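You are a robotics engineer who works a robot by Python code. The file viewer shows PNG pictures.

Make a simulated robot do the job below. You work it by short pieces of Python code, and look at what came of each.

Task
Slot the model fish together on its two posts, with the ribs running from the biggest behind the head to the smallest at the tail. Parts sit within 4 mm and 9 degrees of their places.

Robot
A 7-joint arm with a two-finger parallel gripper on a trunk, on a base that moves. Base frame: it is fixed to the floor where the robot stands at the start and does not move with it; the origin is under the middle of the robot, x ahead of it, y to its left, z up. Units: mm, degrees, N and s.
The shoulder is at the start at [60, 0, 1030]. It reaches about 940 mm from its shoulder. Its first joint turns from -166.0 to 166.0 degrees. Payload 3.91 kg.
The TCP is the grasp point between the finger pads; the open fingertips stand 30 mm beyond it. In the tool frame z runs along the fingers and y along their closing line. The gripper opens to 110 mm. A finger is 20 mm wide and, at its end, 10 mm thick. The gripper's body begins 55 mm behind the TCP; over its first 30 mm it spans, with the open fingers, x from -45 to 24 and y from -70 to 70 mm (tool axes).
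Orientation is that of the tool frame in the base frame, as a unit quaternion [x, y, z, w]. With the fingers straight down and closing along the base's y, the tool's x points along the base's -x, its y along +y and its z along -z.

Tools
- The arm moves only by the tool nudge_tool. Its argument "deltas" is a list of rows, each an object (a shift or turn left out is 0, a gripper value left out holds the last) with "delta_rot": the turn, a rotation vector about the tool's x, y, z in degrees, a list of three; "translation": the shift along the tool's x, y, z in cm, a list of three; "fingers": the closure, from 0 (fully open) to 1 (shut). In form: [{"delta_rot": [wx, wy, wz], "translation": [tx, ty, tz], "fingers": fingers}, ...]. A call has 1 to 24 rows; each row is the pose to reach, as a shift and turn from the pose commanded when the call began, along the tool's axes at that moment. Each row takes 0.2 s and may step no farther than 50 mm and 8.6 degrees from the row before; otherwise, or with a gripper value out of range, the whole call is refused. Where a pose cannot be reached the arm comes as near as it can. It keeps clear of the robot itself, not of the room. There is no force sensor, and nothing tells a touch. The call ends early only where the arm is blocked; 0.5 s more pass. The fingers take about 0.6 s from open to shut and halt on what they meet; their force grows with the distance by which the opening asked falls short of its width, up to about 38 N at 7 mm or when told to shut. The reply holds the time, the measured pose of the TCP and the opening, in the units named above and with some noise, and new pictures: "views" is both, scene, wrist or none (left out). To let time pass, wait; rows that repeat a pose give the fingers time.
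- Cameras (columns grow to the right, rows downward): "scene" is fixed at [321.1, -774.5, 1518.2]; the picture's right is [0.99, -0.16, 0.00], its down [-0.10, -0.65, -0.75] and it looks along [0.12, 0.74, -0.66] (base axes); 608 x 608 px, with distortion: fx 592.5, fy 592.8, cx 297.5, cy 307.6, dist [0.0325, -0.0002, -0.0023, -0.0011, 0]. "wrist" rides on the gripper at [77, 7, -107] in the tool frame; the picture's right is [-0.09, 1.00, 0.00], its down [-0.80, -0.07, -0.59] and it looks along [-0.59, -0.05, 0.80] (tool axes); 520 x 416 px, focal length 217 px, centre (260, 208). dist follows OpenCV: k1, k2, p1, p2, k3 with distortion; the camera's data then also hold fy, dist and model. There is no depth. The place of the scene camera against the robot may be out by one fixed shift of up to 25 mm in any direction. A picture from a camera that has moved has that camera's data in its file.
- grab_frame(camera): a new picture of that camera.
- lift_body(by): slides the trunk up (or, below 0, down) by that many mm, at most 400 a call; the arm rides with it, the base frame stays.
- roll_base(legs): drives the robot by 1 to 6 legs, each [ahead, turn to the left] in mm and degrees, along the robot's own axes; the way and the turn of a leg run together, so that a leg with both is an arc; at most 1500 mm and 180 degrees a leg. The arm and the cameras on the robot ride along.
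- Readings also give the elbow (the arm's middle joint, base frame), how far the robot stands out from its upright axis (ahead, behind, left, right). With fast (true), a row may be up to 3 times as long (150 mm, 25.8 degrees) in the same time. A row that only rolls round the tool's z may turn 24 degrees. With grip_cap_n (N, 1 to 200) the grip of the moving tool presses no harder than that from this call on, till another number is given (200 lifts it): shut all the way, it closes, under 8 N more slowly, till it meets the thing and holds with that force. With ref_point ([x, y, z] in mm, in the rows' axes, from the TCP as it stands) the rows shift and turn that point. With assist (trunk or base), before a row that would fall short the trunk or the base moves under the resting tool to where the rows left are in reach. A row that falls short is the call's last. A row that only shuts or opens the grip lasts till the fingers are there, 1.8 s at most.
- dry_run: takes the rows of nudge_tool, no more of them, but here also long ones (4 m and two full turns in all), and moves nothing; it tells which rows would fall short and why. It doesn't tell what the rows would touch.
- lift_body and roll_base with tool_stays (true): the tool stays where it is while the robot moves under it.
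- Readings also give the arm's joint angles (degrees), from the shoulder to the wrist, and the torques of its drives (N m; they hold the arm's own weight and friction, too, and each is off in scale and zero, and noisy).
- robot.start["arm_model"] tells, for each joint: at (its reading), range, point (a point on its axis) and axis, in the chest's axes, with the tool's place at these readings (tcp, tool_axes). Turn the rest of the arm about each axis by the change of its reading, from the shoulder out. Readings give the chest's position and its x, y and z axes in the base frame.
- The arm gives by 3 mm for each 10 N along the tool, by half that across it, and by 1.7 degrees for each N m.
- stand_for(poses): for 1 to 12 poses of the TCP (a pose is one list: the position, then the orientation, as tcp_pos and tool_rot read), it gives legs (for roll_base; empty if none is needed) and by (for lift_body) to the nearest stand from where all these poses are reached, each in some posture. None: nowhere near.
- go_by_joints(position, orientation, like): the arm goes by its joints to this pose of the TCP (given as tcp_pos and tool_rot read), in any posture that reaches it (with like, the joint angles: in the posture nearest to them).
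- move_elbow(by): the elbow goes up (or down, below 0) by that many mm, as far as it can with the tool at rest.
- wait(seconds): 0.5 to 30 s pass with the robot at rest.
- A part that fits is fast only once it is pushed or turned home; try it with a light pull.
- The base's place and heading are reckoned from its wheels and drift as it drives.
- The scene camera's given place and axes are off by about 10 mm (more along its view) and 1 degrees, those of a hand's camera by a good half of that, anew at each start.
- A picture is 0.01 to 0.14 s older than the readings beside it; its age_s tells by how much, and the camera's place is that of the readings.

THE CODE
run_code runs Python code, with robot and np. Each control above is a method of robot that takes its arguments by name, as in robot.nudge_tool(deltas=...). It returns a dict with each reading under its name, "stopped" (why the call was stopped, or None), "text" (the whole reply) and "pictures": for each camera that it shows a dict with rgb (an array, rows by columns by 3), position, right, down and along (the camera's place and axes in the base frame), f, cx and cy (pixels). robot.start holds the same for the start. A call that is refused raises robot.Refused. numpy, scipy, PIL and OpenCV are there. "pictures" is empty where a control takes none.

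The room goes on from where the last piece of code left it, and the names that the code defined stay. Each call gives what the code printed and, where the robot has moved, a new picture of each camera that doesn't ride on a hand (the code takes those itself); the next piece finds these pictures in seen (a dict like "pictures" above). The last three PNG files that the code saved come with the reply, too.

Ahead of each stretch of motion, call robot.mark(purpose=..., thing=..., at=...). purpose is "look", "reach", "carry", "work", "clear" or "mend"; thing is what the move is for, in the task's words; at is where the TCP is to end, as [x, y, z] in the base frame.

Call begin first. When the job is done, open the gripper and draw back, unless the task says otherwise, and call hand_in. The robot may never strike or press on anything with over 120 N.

Request:
begin()

```text
The code runs in /workdir/runs/start0.
clock: 0.0
tcp_pos: [354.6, -145.0, 1130.5]
tool_rot: [0.0, 1.0, 0.0, 0.0]
grip_width: 109.9
joint angles: [18.0, -8.1, -7.2, 116.6, -1.1, 71.4, -24.8]
joint torques: [0.17, -7.15, 0.13, -8.01, -0.01, 0.03, 0.03]
elbow: [43.6, -0.3, 1409.5]
trunk travel left (down, up): [-475.0, 135.0]
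robot x, y, heading: [2.6, -2.3, 0.2]
stands out: [406.0, 250.0, 258.0, 258.0]
chest position: [0.1, 0.5, 1028.8]
chest axes: [[1.0, 0.0, 0.0], [0.0, 1.0, 0.0], [0.0, 0.0, 1.0]]
at 0 s; pictures: scene
```

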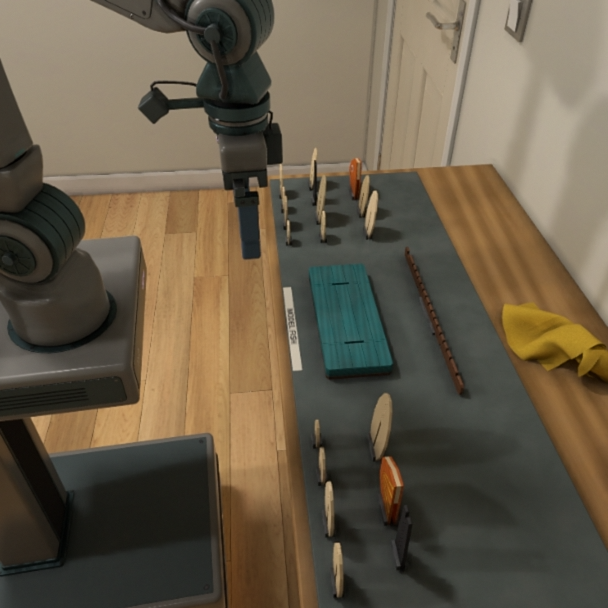

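```python
import numpy as np, cv2
from PIL import Image
print(robot.start.keys())
for k,v in robot.start.items():
    if k not in('pictures',): print(k, v)
s=robot.grab_frame(camera='scene'); w=robot.grab_frame(camera='wrist')
print(s.keys()); 
for c,r in (('scene',s),('wrist',w)):
    p=r['pictures'][c]; print({k:v for k,v in p.items() if k!='rgb'})
S=s['pictures']['scene']; W=w['pictures']['wrist']
Image.fromarray(W['rgb']).resize((1040,832),Image.LANCZOS).save('w.png')
Image.fromarray(S['rgb'][130:330,250:450]).resize((1000,1000),Image.LANCZOS).save('s1.png')
Image.fromarray(S['rgb'][360:608,270:470]).resize((800,992),Image.LANCZOS).save('s2.png')
```

```text
dict_keys(['stopped', 'text', 'clock', 'tcp_pos', 'tool_rot', 'grip_width', 'joint angles', 'joint torques', 'elbow', 'trunk travel left (down, up)', 'robot x, y, heading', 'stands out', 'chest position', 'chest axes', 'pictures', 'arm_model'])
stopped None
text clock: 0.0
tcp_pos: [354.6, -145.0, 1130.5]
tool_rot: [0.0, 1.0, 0.0, 0.0]
grip_width: 109.9
joint angles: [18.0, -8.1, -7.2, 116.6, -1.1, 71.4, -24.8]
joint torques: [0.17, -7.15, 0.13, -8.01, -0.01, 0.03, 0.03]
elbow: [43.6, -0.3, 1409.5]
trunk travel left (down, up): [-475.0, 135.0]
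robot x, y, heading: [2.6, -2.3, 0.2]
stands out: [406.0, 250.0, 258.0, 258.0]
chest position: [0.1, 0.5, 1028.8]
chest axes: [[1.0, 0.0, 0.0], [0.0, 1.0, 0.0], [0.0, 0.0, 1.0]]
clock 0.0
tcp_pos [354.6, -145.0, 1130.5]
tool_rot [0.0, 1.0, 0.0, 0.0]
grip_width 109.9
joint angles [18.0, -8.1, -7.2, 116.6, -1.1, 71.4, -24.8]
joint torques [0.17, -7.15, 0.13, -8.01, -0.01, 0.03, 0.03]
elbow [43.6, -0.3, 1409.5]
trunk travel left (down, up) [-475.0, 135.0]
robot x, y, heading [2.6, -2.3, 0.2]
stands out [406.0, 250.0, 258.0, 258.0]
chest position [0.1, 0.5, 1028.8]
chest axes [[1.0, 0.0, 0.0], [0.0, 1.0, 0.0], [0.0, 0.0, 1.0]]
arm_model {'at': [17.97, -8.15, -7.22, 116.64, -1.07, 71.44, -24.78], 'range': [[-164.0, 164.0], [-84.0, 118.0], [-147.0, 147.0], [2.0, 147.0], [-164.0, 164.0], [-115.0, 115.0], [-172.0, 172.0]], 'point': [[60.0, 0.0, -159.9], [60.0, 0.0, 0.1], [44.6, 4.9, 112.9], [42.6, 0.6, 381.5], [149.6, -49.6, 381.7], [354.5, -144.2, 306.0], [354.5, -144.2, 236.0]], 'axis': [[0.0, 0.0, -1.0], [0.3086, 0.9512, 0.0], [-0.1348, 0.0437, 0.9899], [0.4246, 0.9052, 0.0179], [0.8607, -0.3974, -0.3183], [0.4192, 0.9079, 0.0001], [0.0001, 0.0001, -1.0]], 'slides': [False, False, False, False, False, False, False], 'tcp': [354.5, -144.2, 101.0], 'tool_axes': [[-1.0, 0.0001, -0.0001], [0.0001, 1.0, 0.0001], [0.0001, 0.0001, -1.0]]}
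dict_keys(['stopped', 'text', 'taken', 'pictures'])
{'position': array([ 321.1, -774.5, 1518.2]), 'right': array([ 0.9879, -0.1554,  0.    ]), 'down': array([-0.1023, -0.6502, -0.7529]), 'along': array([ 0.117 ,  0.7437, -0.6582]), 'f': 592.5, 'cx': 297.5, 'cy': 307.6, 'fy': 592.8, 'dist': array([ 0.0325, -0.0002, -0.0023, -0.0011,  0.    ]), 'model': 'radial', 'age_s': 0.021}
{'position': array([ 278.7, -136.8, 1238. ]), 'right': array([ 0.0871,  0.9962, -0.001 ]), 'down': array([ 0.8011, -0.0694,  0.5944]), 'along': array([ 0.592 , -0.0526, -0.8042]), 'f': 216.6, 'cx': 260.0, 'cy': 208.0, 'age_s': 0.043}
at 0 s; pictures: w.png, s1.png, s2.png
```

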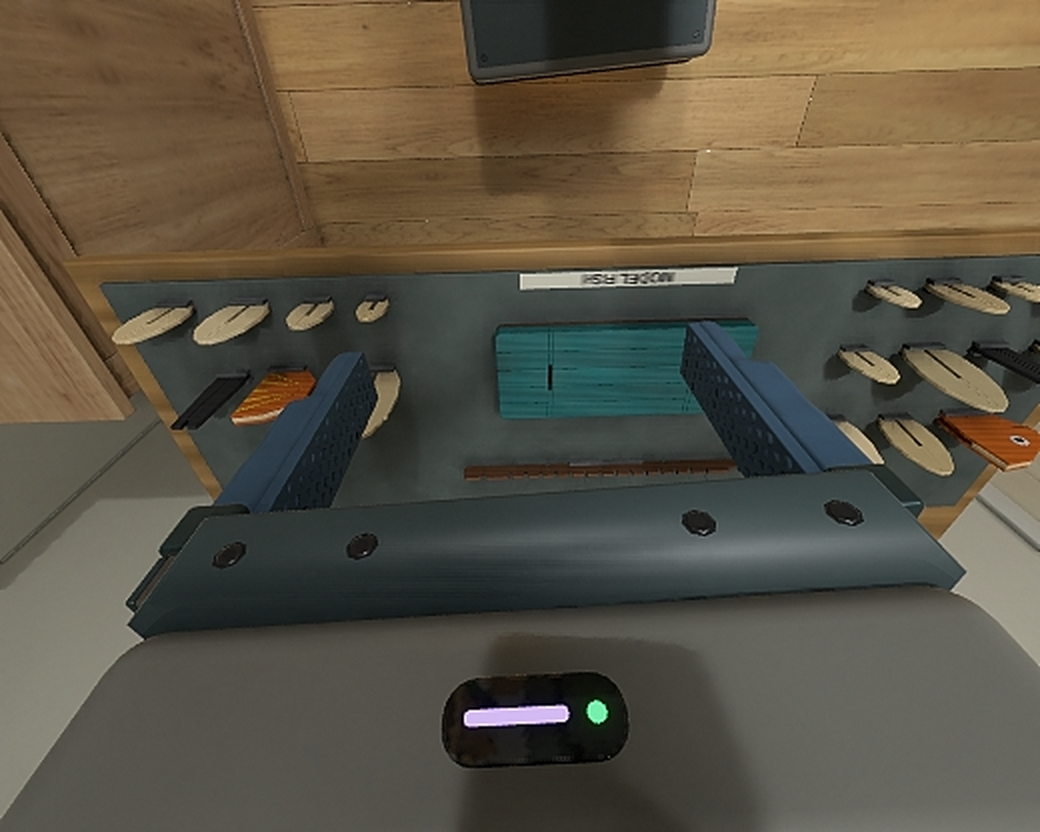

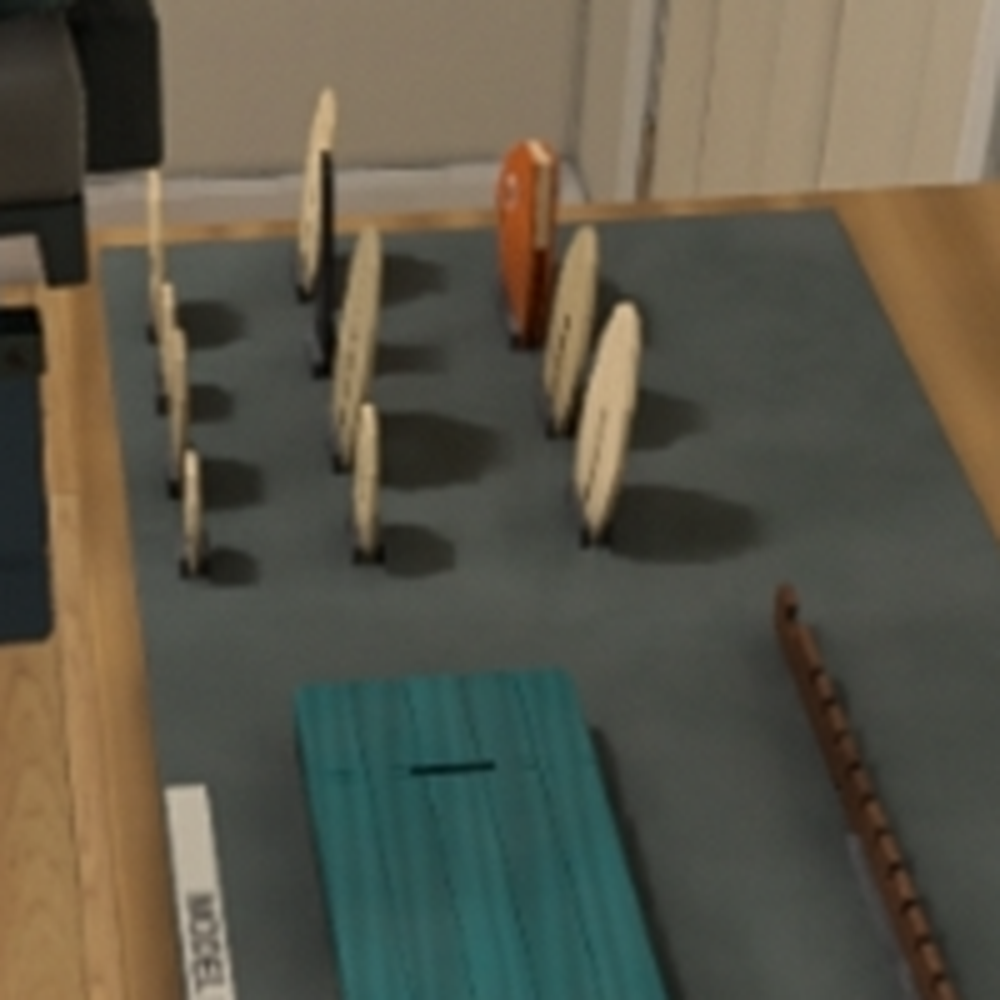

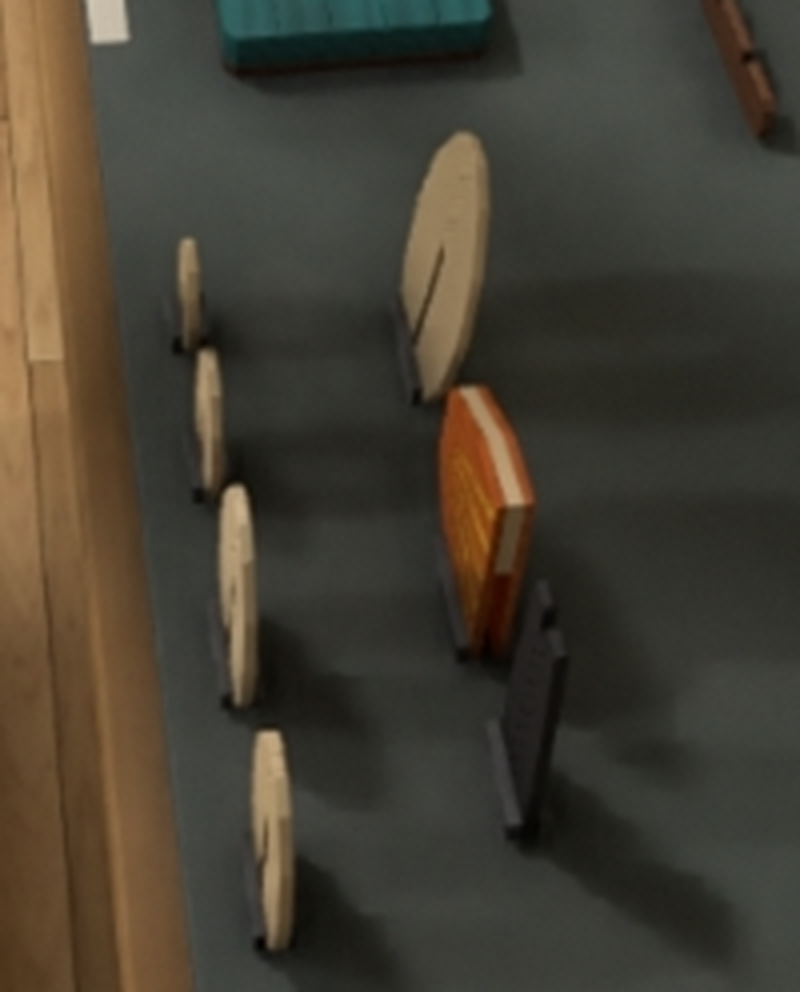

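```python
def grab(cam,n=6):
    ps=[robot.grab_frame(camera=cam)['pictures'][cam] for _ in range(n)]
    p=dict(ps[-1]); p['rgb']=np.mean([q['rgb'].astype(np.float32) for q in ps],0)
    for k in ('position','right','down','along'): p[k]=np.mean([q[k] for q in ps],0)
    return p
def show(p,box,scale,name,gam=1.0,grid=10):
    from PIL import ImageDraw
    x0,y0,x1,y1=box
    im=np.clip(p['rgb'][y0:y1,x0:x1]/255.,0,1)**gam*255
    im=cv2.resize(im.astype(np.float32),None,fx=scale,fy=scale,interpolation=cv2.INTER_CUBIC)
    I=Image.fromarray(np.clip(im,0,255).astype(np.uint8)); d=ImageDraw.Draw(I)
    if grid:
        for x in range((x0//grid+1)*grid,x1,grid):
            X=(x-x0+.5)*scale; d.line([X,0,X,8],fill=(255,255,0)); d.text((X+2,8),str(x),fill=(255,255,0))
        for y in range((y0//grid+1)*grid,y1,grid):
            Y=(y-y0+.5)*scale; d.line([0,Y,8,Y],fill=(255,255,0)); d.text((10,Y-5),str(y),fill=(255,255,0))
    if name: I.save(name)
    return I
S0=grab('scene',10); W0=grab('wrist',10)
show(S0,(265,135,405,260),8,'a.png',0.8)
show(S0,(275,235,485,410),5,'b.png',0.7)
show(W0,(400,125,520,250),8,'c.png',0.8)
```

```text
at 0 s; pictures: a.png, b.png, c.png
```

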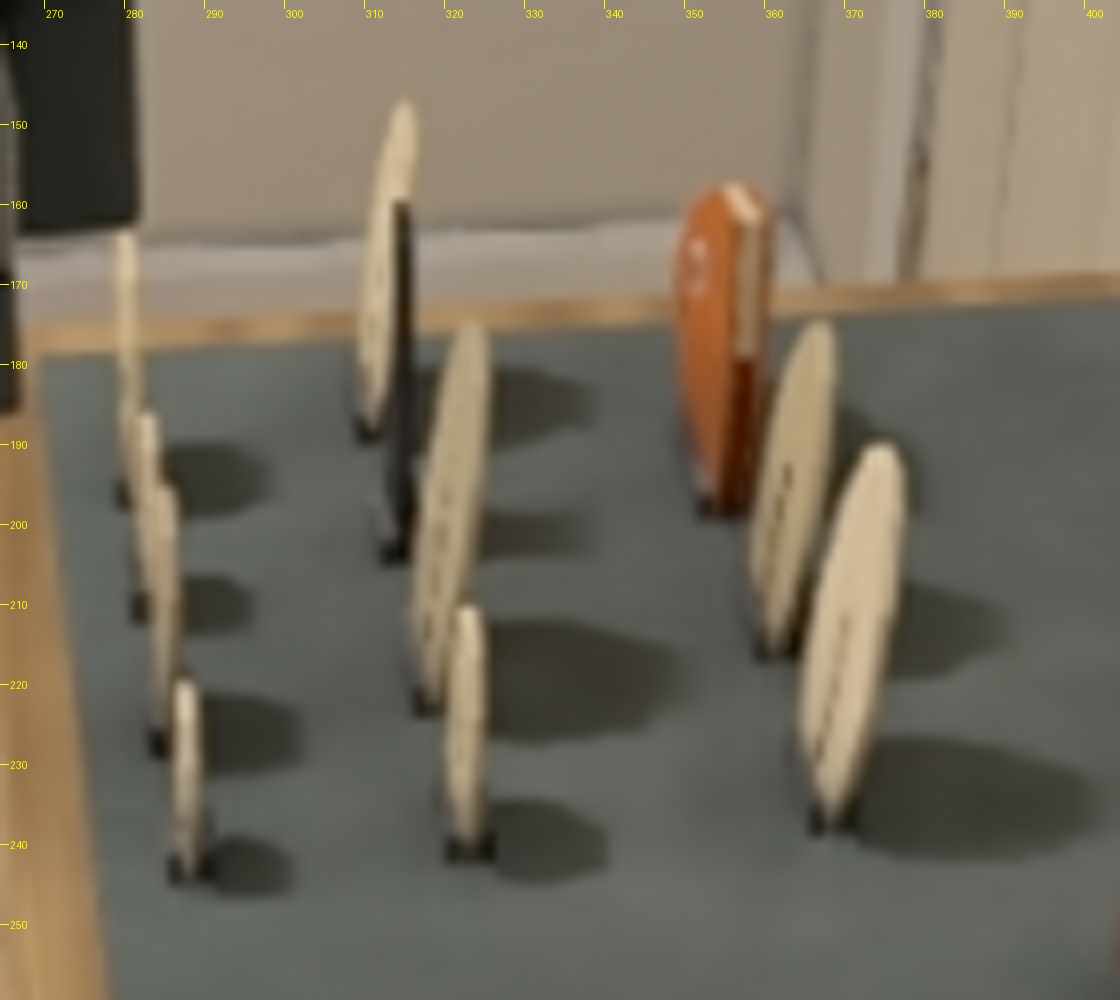

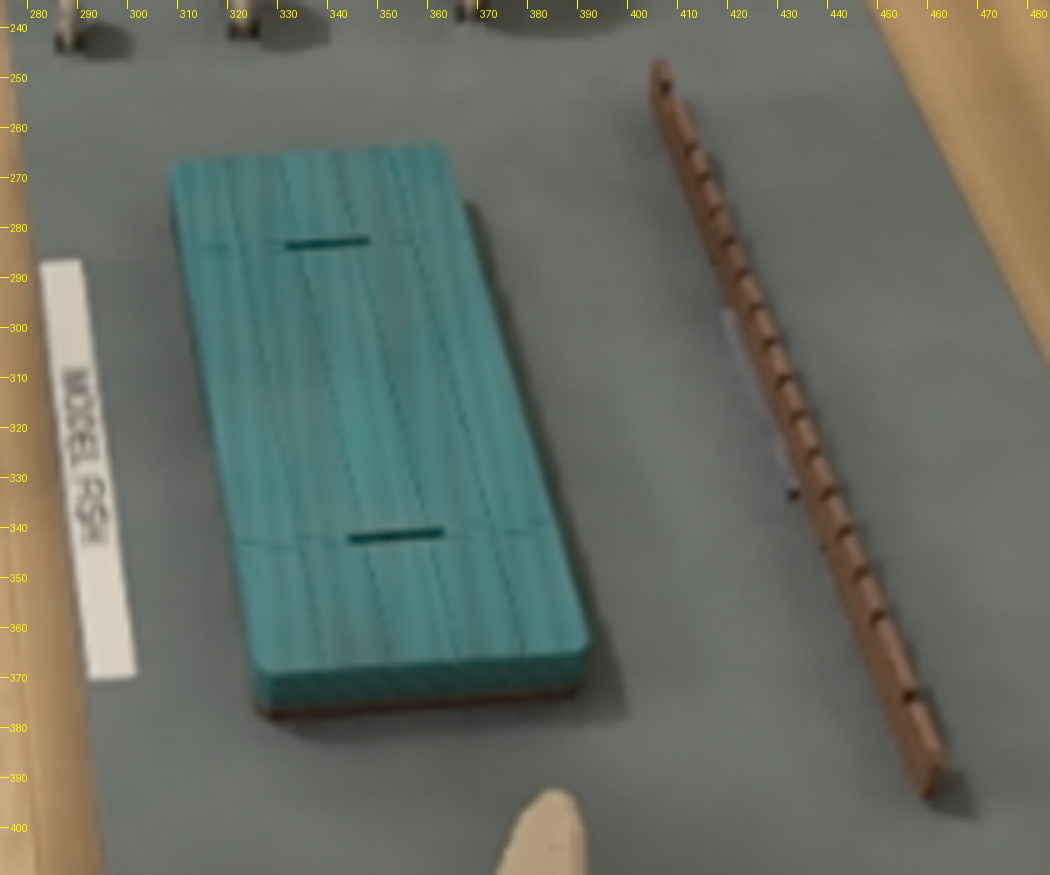

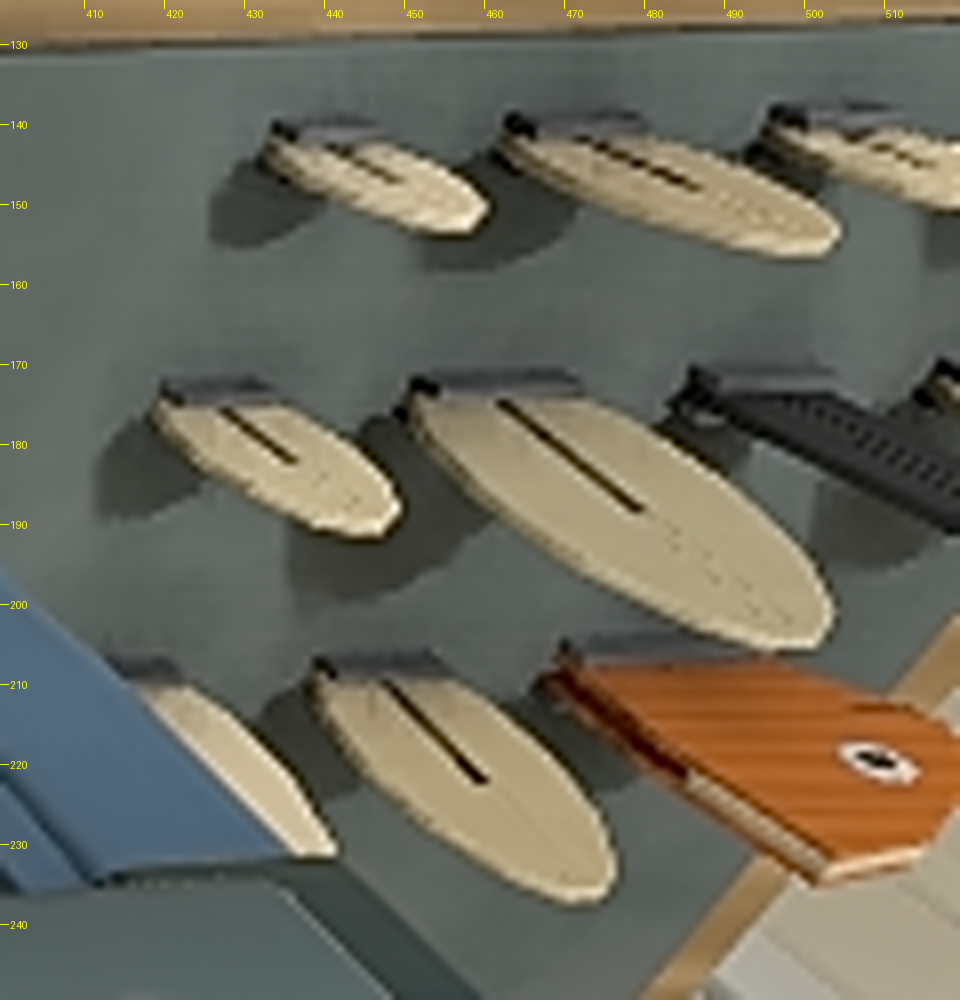

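```python
show(W0,(50,135,210,230),7,'a.png',0.7)
show(W0,(220,120,390,250),7,'b.png',0.7)
show(S0,(295,380,435,608),5,'c.png',0.7)
```

```text
at 0 s; pictures: a.png, b.png, c.png
```

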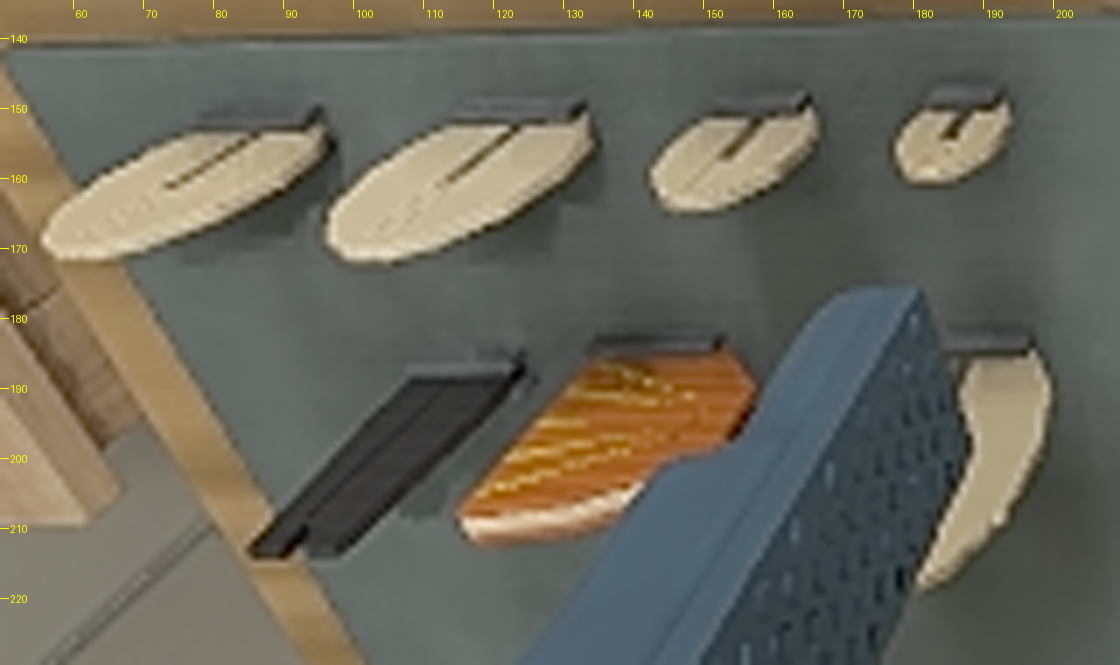

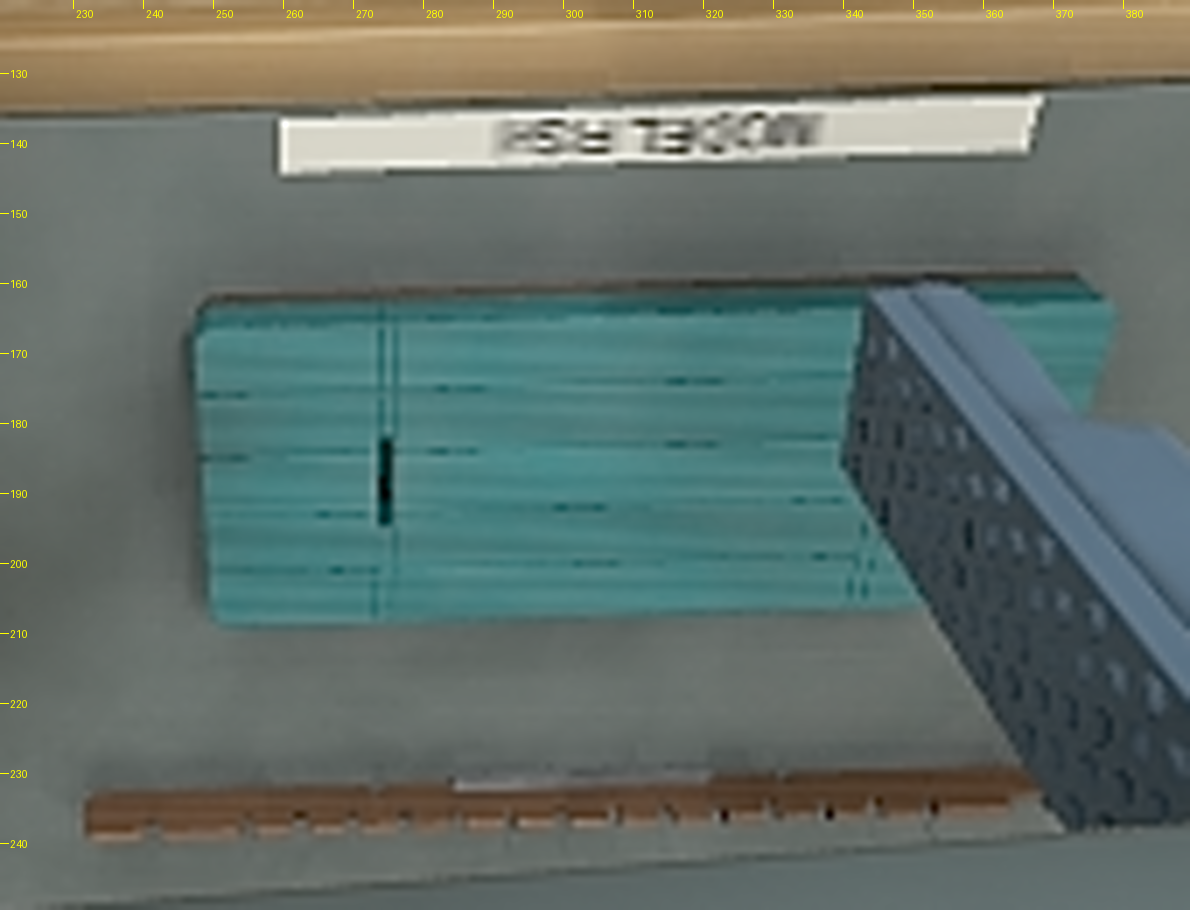

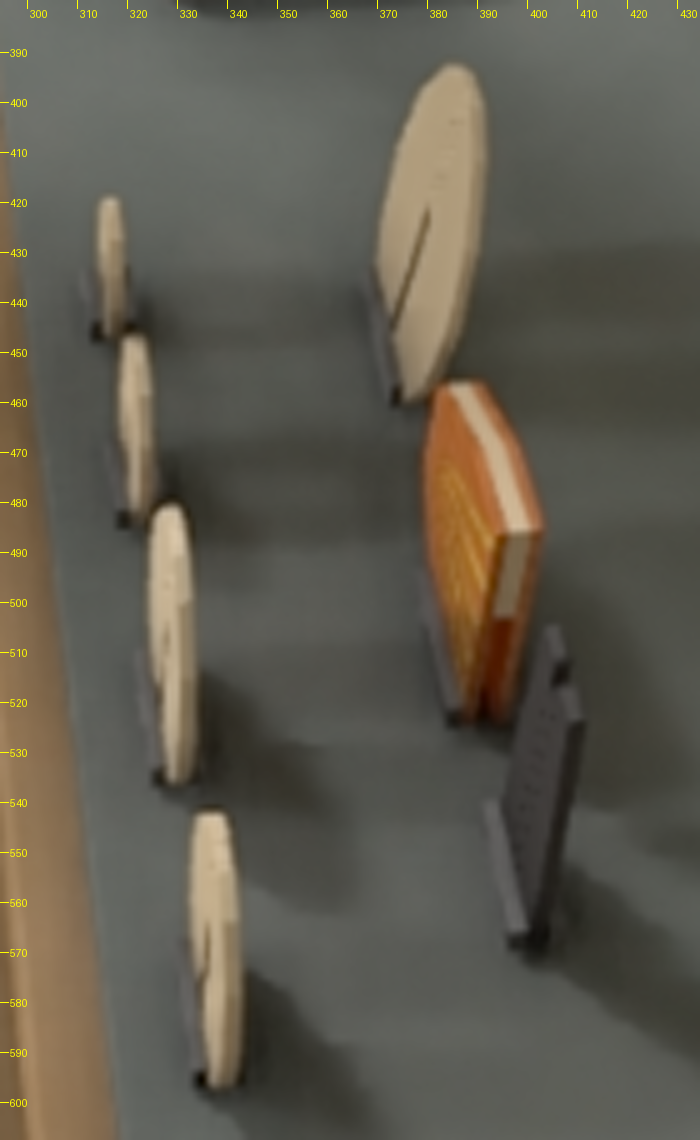

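```python
from scipy.spatial.transform import Rotation as Rot
def ray(p,u,v):
    x=(u-p['cx'])/p['f']; y=(v-p['cy'])/p.get('fy',p['f'])
    if 'dist' in p:
        K=np.array([[p['f'],0,p['cx']],[0,p['fy'],p['cy']],[0,0,1]])
        x,y=cv2.undistortPoints(np.array([[[u,v]]],float),K,p['dist'])[0,0]
    d=x*p['right']+y*p['down']+p['along']; return d/np.linalg.norm(d)
def proj(p,X):
    X=np.atleast_2d(X)-p['position']; c=np.stack([X@p['right'],X@p['down'],X@p['along']],-1)
    x=c[:,0]/c[:,2]; y=c[:,1]/c[:,2]
    if 'dist' in p:
        k1,k2,p1,p2,k3=p['dist']; r2=x*x+y*y; f=1+k1*r2+k2*r2**2+k3*r2**3
        x,y=x*f+2*p1*x*y+p2*(r2+2*x*x), y*f+p1*(r2+2*y*y)+2*p2*x*y
    return np.stack([p['cx']+p['f']*x,p['cy']+p.get('fy',p['f'])*y],-1)
def tri(obs):
    A=np.zeros((3,3));b=np.zeros(3)
    for p,u,v in obs:
        d=ray(p,u,v);M=np.eye(3)-np.outer(d,d);A+=M;b+=M@p['position']
    X=np.linalg.solve(A,b)
    return X,[np.round(proj(p,X)[0]-[u,v],1) for p,u,v in obs]
def onp(p,u,v,ax,val):
    d=ray(p,u,v);return p['position']+d*(val-p['position'][ax])/d[ax]
np.set_printoptions(precision=2,suppress=True,linewidth=150)
pts={'lab near-robot -y':((292.2,370.3),(259.3,136.5)),'lab far -y':((301.8,369.6),(259.5,144.6)),
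'lab nr +y':((282.3,286.6),(368.8,133)),'lab far +y':((290.6,286.2),(366.5,141.3)),
'slot1 a':((344,342.5),(274.5,182)),'slot1 b':((363.3,341),(274.5,194.5)),
'eye':((351.5,167.5),(509.3,219.7)),'post1 top corner':((410,523.5),(86,214)),'post1 top2':((405,505),(97.5,213.7)),
'tail top':((398,486),(116,210.5)),'spine end top':((462,385),(231.7,239))}
for k,(a,b) in pts.items(): print(k,*tri([(S0,*a),(W0,*b)]))
```

```text
lab near-robot -y [ 410.56 -149.92  836.5 ] [array([-0.3,  0.2]), array([0.1, 0.3])]
lab far -y [ 425.68 -150.92  836.69] [array([-0.2,  0.1]), array([0. , 0.2])]
lab nr +y [421.16  48.88 842.23] [array([-0.9,  0.7]), array([0.2, 1.1])]
lab far +y [436.3   47.93 842.03] [array([-0.9,  0.7]), array([0.3, 1. ])]
slot1 a [ 496.27 -126.78  860.77] [array([-0.6,  0.5]), array([0.2, 0.6])]
slot1 b [ 526.91 -128.    860.05] [array([-0.8,  0.8]), array([0.3, 0.8])]
eye [617.35 364.29 890.41] [array([-0.9,  3.2]), array([3.3, 2.6])]
post1 top corner [ 490.92 -471.93  929.29] [array([ 0.9, -0.5]), array([-0.3, -0.6])]
post1 top2 [ 491.85 -450.47  929.64] [array([ 0.8, -0.5]), array([-0.3, -0.6])]
tail top [ 493.55 -421.5   920.93] [array([ 0.9, -0.5]), array([-0.3, -0.6])]
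spine end top [ 648.8  -238.43  857.77] [array([-0.8,  0.9]), array([0.3, 0.7])]
at 0 s; pictures: none, as the robot has not moved
```

```python
import time
t=time.time()
rs=[robot.grab_frame(camera='wrist') for _ in range(12)]
print(time.time()-t)
print(rs[0]['text'],rs[0]['taken'])
P=np.array([r['pictures']['wrist']['position'] for r in rs]);print(P.mean(0),P.std(0))
A=np.array([r['pictures']['wrist']['along'] for r in rs]);print(A.mean(0)*1000,A.std(0)*1000)
print(np.std([r['pictures']['wrist']['rgb'][150:200,250:330].astype(float) for r in rs],0).mean())
show(S0,(130,60,300,270),5,'a.png',0.7)
show(W0,(70,150,470,290),3,'b.png',0.7,grid=20)
```

```text
4.170125961303711
taken 
[ 278.7 -136.8 1238. ] [0. 0. 0.]
[ 592.   -52.6 -804.2] [0. 0. 0.]
2.722692167225673
at 0 s; pictures: a.png, b.png
```

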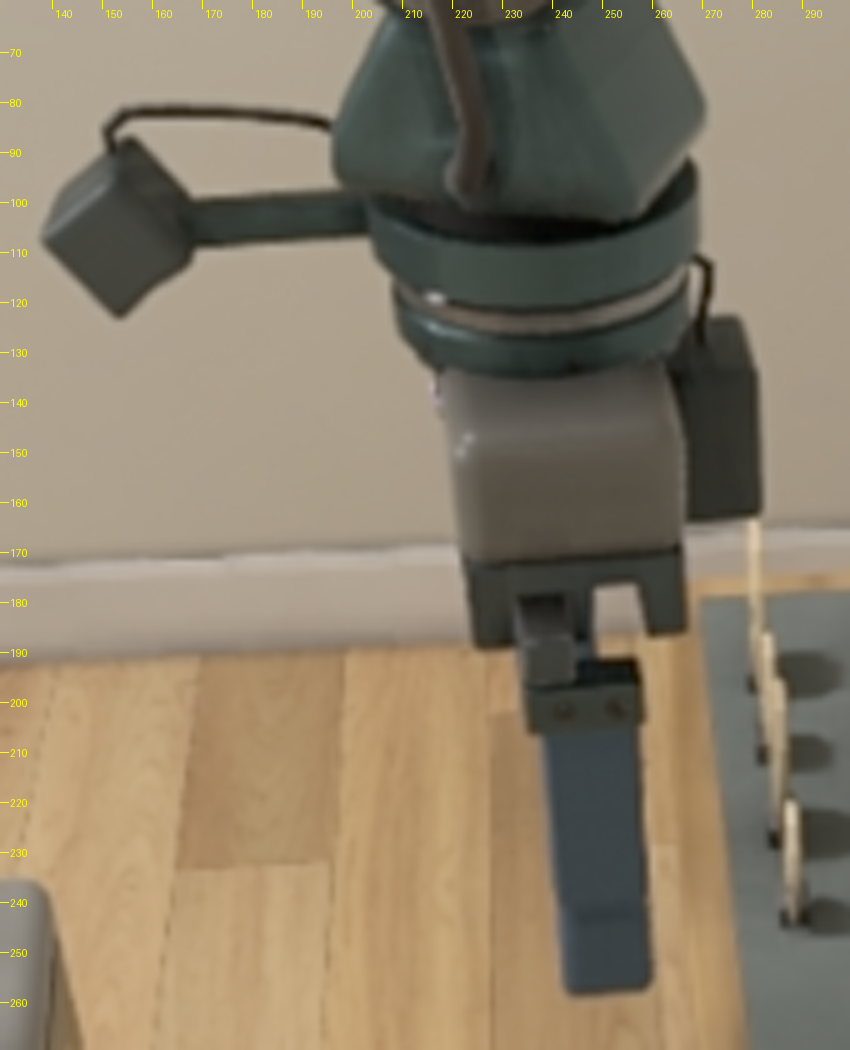

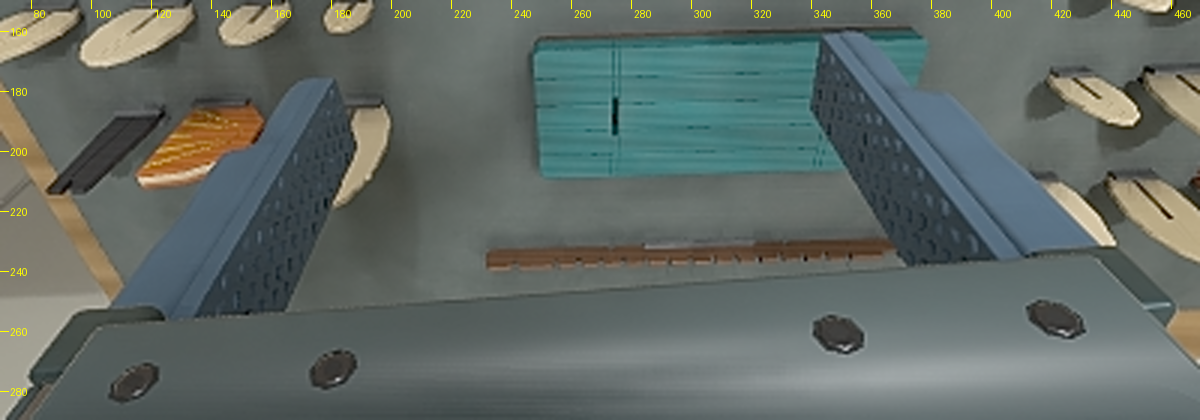

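```python
R0=Rot.from_quat(robot.start['tool_rot']).as_matrix(); T0=np.array(robot.start['tcp_pos'])
print('cam in tool',R0.T@(W0['position']-T0),R0.T@W0['right'],R0.T@W0['down'],R0.T@W0['along'])
for y in(-55,55):
    for x in(10,-10):
        print(x,y,proj(W0,T0+R0@[x,y,30]))
show(W0,(150,165,200,215),16,'a.png',0.7,grid=5)
show(W0,(330,150,390,205),16,'b.png',0.7,grid=5)
ZT=838
# holder near ends in scene picture
for n,(u,v) in dict(a1=(288.3,245),a2=(286,229),a3=(283.5,212.5),a4=(281.5,198),b1=(323.2,242),b2=(319,224),post2=(315,205),b4=(311.5,189.5),c1=(368.7,238.5),c2=(362,217),head=(355.5,199.3),
  d1=(317,447.5),d2=(322.5,485),d3=(329.7,537),d4=(338,597),e1=(377,461),tail=(391,524),post1=(400.5,569.5)).items():
    print(n,onp(S0,u,v,2,ZT))
```

```text
cam in tool [  75.9    8.2 -107.5] [-0.09  1.    0.  ] [-0.8  -0.07 -0.59] [-0.59 -0.05  0.8 ]
10 -55 [[179.14 173.22]]
-10 -55 [[187.24 196.79]]
10 55 [[337.29 160.62]]
-10 55 [[333.91 185.98]]
a1 [453.29 182.95 838.  ]
a2 [456.78 239.71 838.  ]
a3 [460.39 302.69 838.  ]
a4 [464.23 362.08 838.  ]
b1 [523.55 182.35 838.  ]
b2 [527.1  247.43 838.  ]
post2 [532.09 321.98 838.  ]
b4 [535.97 388.01 838.  ]
c1 [616.16 180.02 838.  ]
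c2 [621.55 259.45 838.  ]
head [624.25 331.31 838.  ]
d1 [ 423.16 -298.32  838.  ]
d2 [ 419.77 -356.59  838.  ]
d3 [ 415.14 -427.44  838.  ]
d4 [ 410.56 -497.54  838.  ]
e1 [ 498.95 -332.14  838.  ]
tail [ 492.76 -422.63  838.  ]
post1 [ 488.2  -478.55  838.  ]
at 0 s; pictures: a.png, b.png
```

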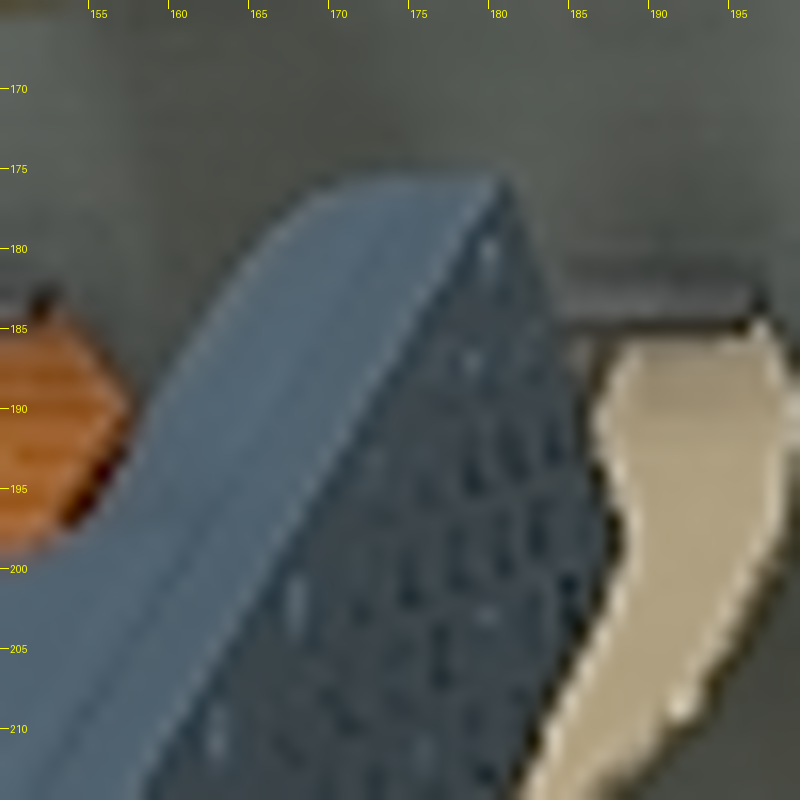

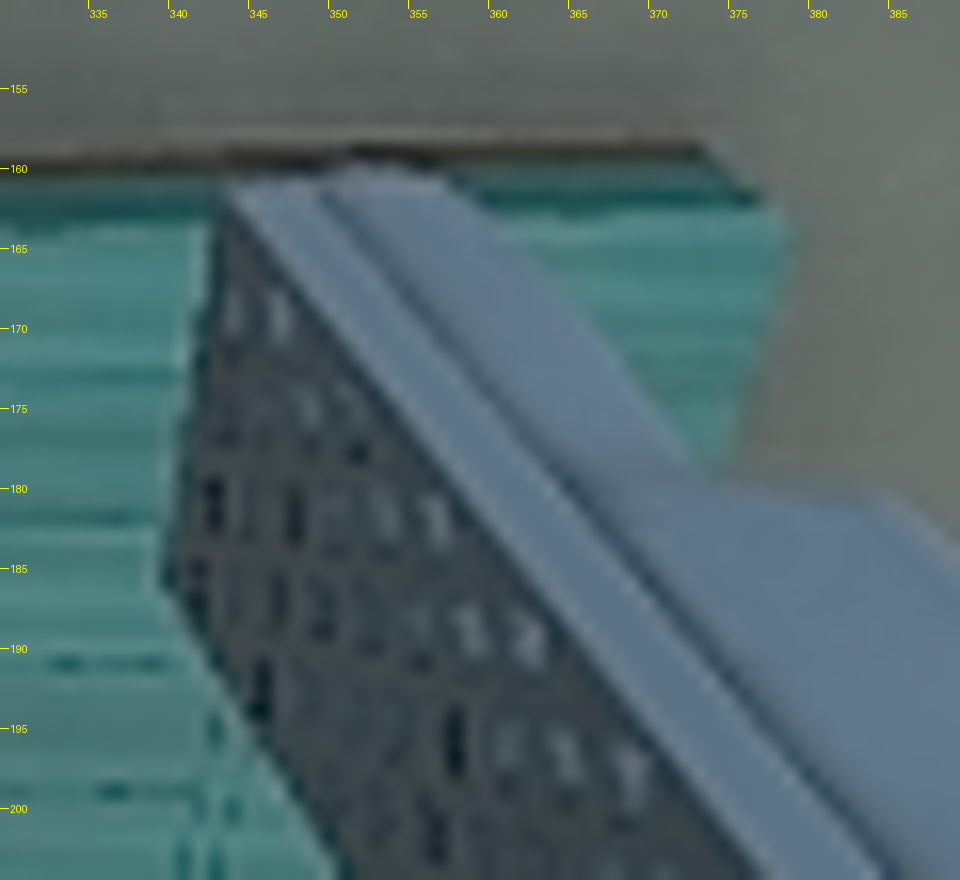

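```python
import pickle
RD=Rot.from_quat([0,1,0,0])
def Rt(psi,tilt=None):
    r=Rot.from_euler('z',psi,degrees=True)*RD
    return r if tilt is None else Rot.from_rotvec(tilt,degrees=True)*r
CMD=dict(p=np.array([354.6,-144.4,1130.3]),r=Rt(0),psi=0.,w=110.)
LOG=[]
def rows_of(poses):
    Ri=CMD['r'].inv(); rows=[]
    for p,r,w in poses:
        row=dict(translation=[float(a) for a in Ri.apply(np.array(p)-CMD['p'])/10],delta_rot=[float(a) for a in (Ri*r).as_rotvec(degrees=True)])
        if w is not None: row['fingers']=float(np.clip(1-w/110,0,1))
        rows.append(row)
    return rows
def send(poses,psi=None,**kw):
    res=robot.nudge_tool(deltas=rows_of(poses),**kw)
    p,r,w=poses[-1]; CMD['p']=np.array(p,float); CMD['r']=r
    for q in poses:
        if q[2] is not None: CMD['w']=q[2]
    if psi is not None: CMD['psi']=psi
    dr=(Rot.from_quat(res['tool_rot'])*r.inv()).as_rotvec(degrees=True)
    print('t',res['clock'],'cmd',CMD['p'],'err',np.array(res['tcp_pos'])-CMD['p'],'drot',dr,'grip',res['grip_width'],'stopped',res['stopped'])
    LOG.append((CMD['p'].copy(),r,res)); CMD['res']=res
    return res
def plan(way,rad=40,vmax=45,amax=8.2,ease=2.0):
    # way: list of (x,y,z,psi,w); corners are rounded, speed eases in and out
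    P=[np.r_[CMD['p'],CMD['psi'],CMD['w']]]+[np.array(q,float) for q in way]
    pts=[P[0]]
    for i in range(1,len(P)-1):
        a,b,c=P[i-1],P[i],P[i+1]
        la=np.linalg.norm((b-a)[:3]);lc=np.linalg.norm((c-b)[:3])
        r_=rad[i-1] if hasattr(rad,'__len__') else rad
        s=b+(a-b)*min(.5 if i>1 else .9,r_/max(la,1e-6)); e=b+(c-b)*min(.5 if i<len(P)-2 else .9,r_/max(lc,1e-6))
        for t in np.linspace(0,1,15): pts.append((1-t)**2*s+2*t*(1-t)*b+t*t*e)
    pts.append(P[-1]); pts=np.array(pts)
    d=np.diff(pts,axis=0); c=np.maximum(np.linalg.norm(d[:,:3],axis=1)/vmax,np.abs(d[:,3])/amax)+1e-9
    s=np.r_[0,np.cumsum(c)]; L=s[-1]
    n=max(1,int(np.ceil(L+min(ease,2*L))))
    e=min(ease,n/2); t=np.arange(1,n+1.); v=1/(n-e)
    u=np.where(t<e,v*t*t/(2*e),np.where(t>n-e,1-v*(n-t)**2/(2*e),v*(t-e/2))) if e>0 else t/n
    return np.stack([np.interp(u*L,s,pts[:,k]) for k in range(5)],1)
def go(way,tilt=None,**kw):
    Q=plan(way,**{k:kw.pop(k) for k in ('rad','vmax','amax','ease') if k in kw})
    for i in range(0,len(Q),24):
        res=send([(q[:3],Rt(q[3],tilt),q[4]) for q in Q[i:i+24]],psi=Q[i:i+24][-1][3],**kw)
        if res['stopped']: print(res['text']); break
    return res
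V={}
def snap(name,n=8,scene=True):
    w=grab('wrist',n); w['cmd_p']=CMD['p'].copy(); w['cmd_r']=CMD['r']; r=CMD.get('res',robot.start)
    w['tcp']=np.array(r['tcp_pos']); w['rot']=Rot.from_quat(r['tool_rot']); w['grip']=r['grip_width']
    if scene: w['S']=grab('scene',n)
    V[name]=w
    return w
W0.update(cmd_p=CMD['p'].copy(),cmd_r=CMD['r'],tcp=T0,rot=RD,grip=109.9,S=S0); V['w0']=W0
robot.mark(purpose='reach',thing='near post',at=[490,-461,945])
go([(395,-320,1045,-12,40)])
w=snap('w1'); print(w['rot'].inv().apply(w['position']-w['tcp']), CMD['res']['text'])
show(w,(0,0,520,280),2.5,'a.png',0.8,grid=20)
```

```text
t 1.9 cmd [ 395. -320. 1045.] err [ 0.2 -0.7  0. ] drot [-0.1   0.13  0.41] grip 40.0 stopped None
[  76.46    7.29 -107.48] clock: 1.9
tcp_pos: [395.2, -320.7, 1045.0]
tool_rot: [0.101, 0.995, -0.001, -0.001]
grip_width: 40.0
joint angles: [29.2, 16.2, -17.2, 103.2, 5.2, 61.4, -36.6]
joint torques: [-0.35, -16.08, -0.8, -7.35, -0.11, -0.06, 0.07]
elbow: [176.7, -81.5, 1383.5]
joints allow a turn about the tool's z of: [260.0, -140.0]
trunk travel left (down, up): [-475.0, 135.0]
robot x, y, heading: [2.6, -2.3, 0.2]
stands out: [452.0, 250.0, 258.0, 380.0]
chest position: [0.1, 0.5, 1028.8]
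chest axes: [[1.0, 0.0, -0.0001], [0.0, 1.0, 0.0], [0.0001, 0.0, 1.0]]
at 2 s; pictures: scene, a.png
```

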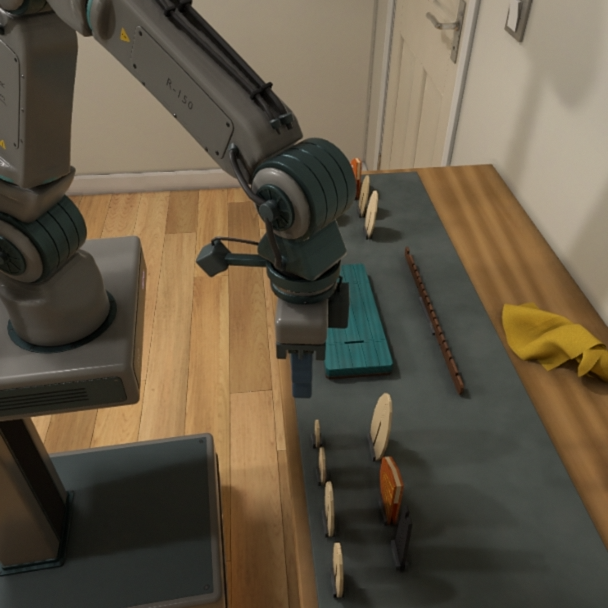

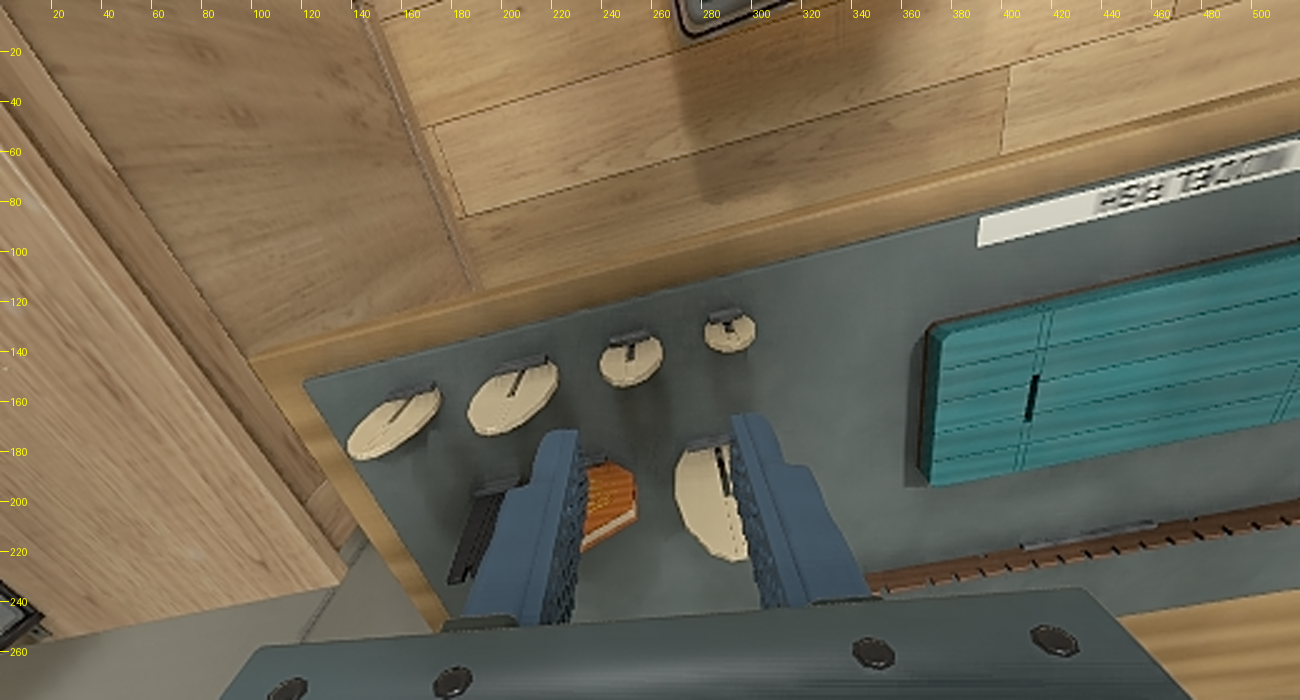

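```python
show(V['w1'],(130,110,320,245),6.5,'a.png',0.7)
go([(490,-461,1000,-93.3,32)])
w=snap('w2'); print(w['rot'].inv().apply(w['position']-w['tcp']), CMD['res']['text'])
show(w,(0,0,520,280),2.5,'b.png',0.8,grid=20)
```

```text
t 4.7 cmd [ 490. -461. 1000.] err [-0.2  0.7  0.6] drot [ 0.41  0.23 -0.1 ] grip 32.7 stopped None
[  77.87    6.26 -105.59] clock: 4.7
tcp_pos: [489.8, -460.3, 1000.6]
tool_rot: [0.728, 0.686, 0.001, -0.004]
grip_width: 32.7
joint angles: [31.1, 46.1, -30.3, 65.7, 22.2, 74.0, 33.5]
joint torques: [0.24, -25.38, -3.06, -7.11, 0.02, -0.04, -0.01]
elbow: [301.3, -169.6, 1270.1]
joints allow a turn about the tool's z of: [150.0, -230.0]
trunk travel left (down, up): [-475.0, 135.0]
robot x, y, heading: [2.6, -2.3, 0.2]
stands out: [547.0, 250.0, 258.0, 514.0]
chest position: [0.2, 0.3, 1028.8]
chest axes: [[1.0, 0.0, -0.0001], [0.0, 1.0, 0.0001], [0.0001, -0.0001, 1.0]]
at 5 s; pictures: scene, a.png, b.png
```

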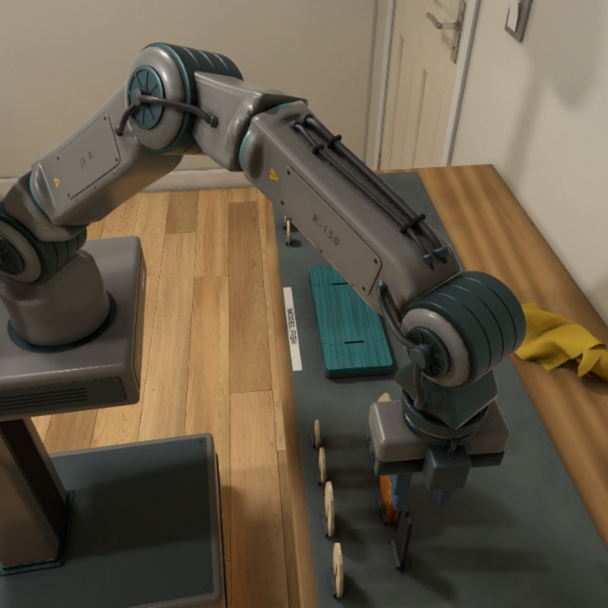

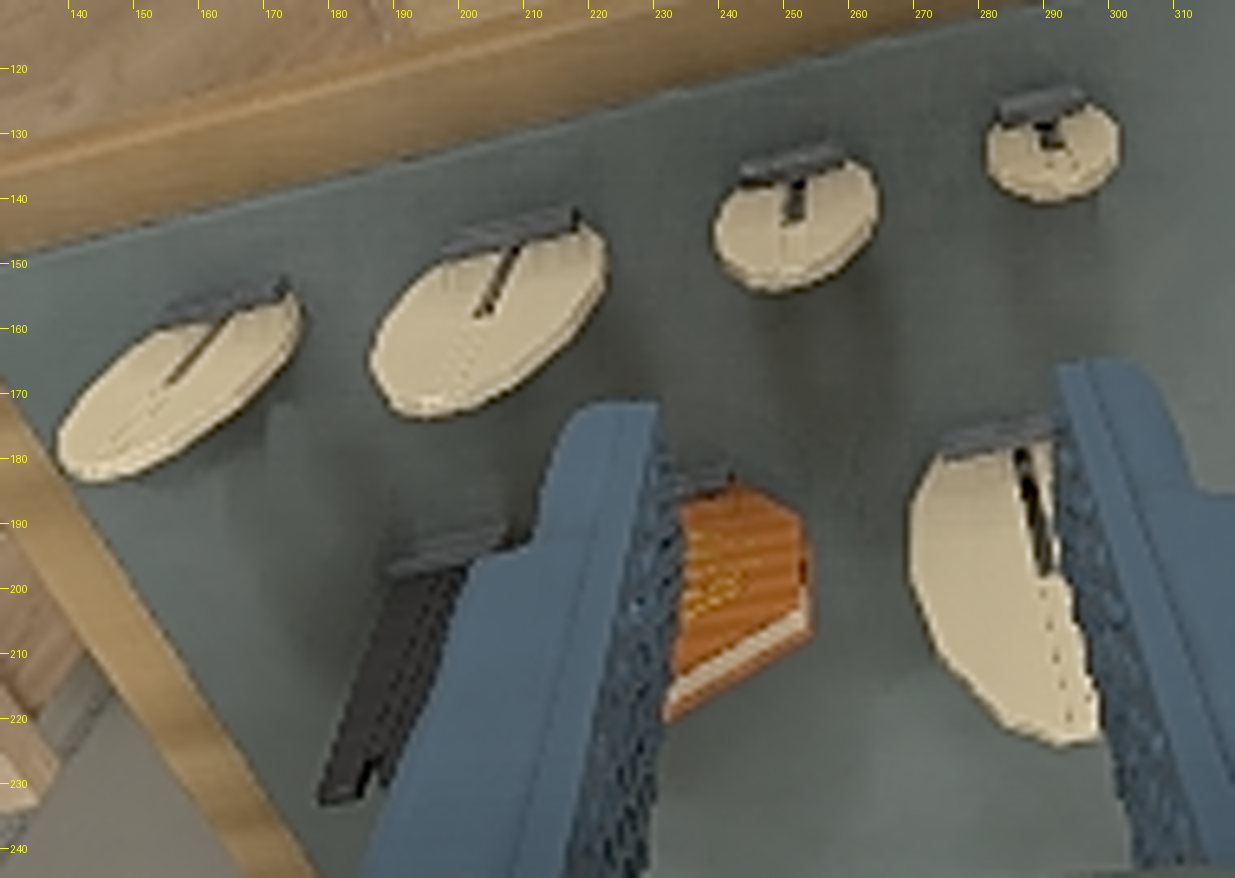

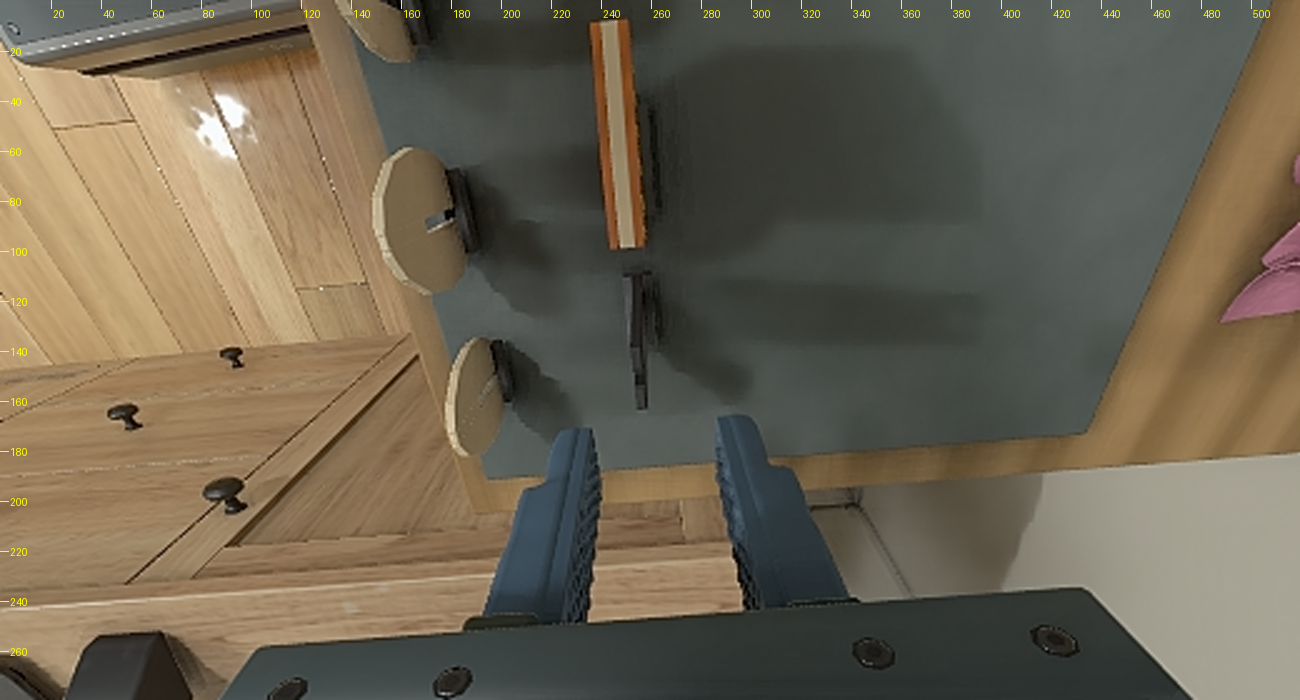

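```python
def Rc(p): return np.stack([p['right'],p['down'],p['along']],1)
for k,w in V.items():
    Ri=w['cmd_r'].inv(); M=Ri.as_matrix()@Rc(w)
    if k=='w0': M0=M
    print(k,Ri.apply(w['position']-w['cmd_p']),Rot.from_matrix(M@M0.T).as_rotvec(degrees=True), Rot.from_matrix(w['rot'].inv().as_matrix()@Rc(w)@M0.T).as_rotvec(degrees=True))
print(robot.start['pictures'].keys())
show(V['w2'],(215,90,305,200),9,'a.png',0.55,grid=5)
show(V['w2'],(135,45,225,200),7,'b.png',0.6,grid=5)
```

```text
w0 [  75.9    7.6 -107.7] [ 0.  0. -0.] [ 0.  0. -0.]
w1 [  75.98    6.34 -107.6 ] [ 0.09  0.04 -0.21] [-0.03 -0.07  0.2 ]
w2 [  77.81    6.63 -106.7 ] [0.15 0.27 0.03] [-0.1  -0.13 -0.07]
dict_keys(['scene', 'wrist'])
at 5 s; pictures: a.png, b.png
```

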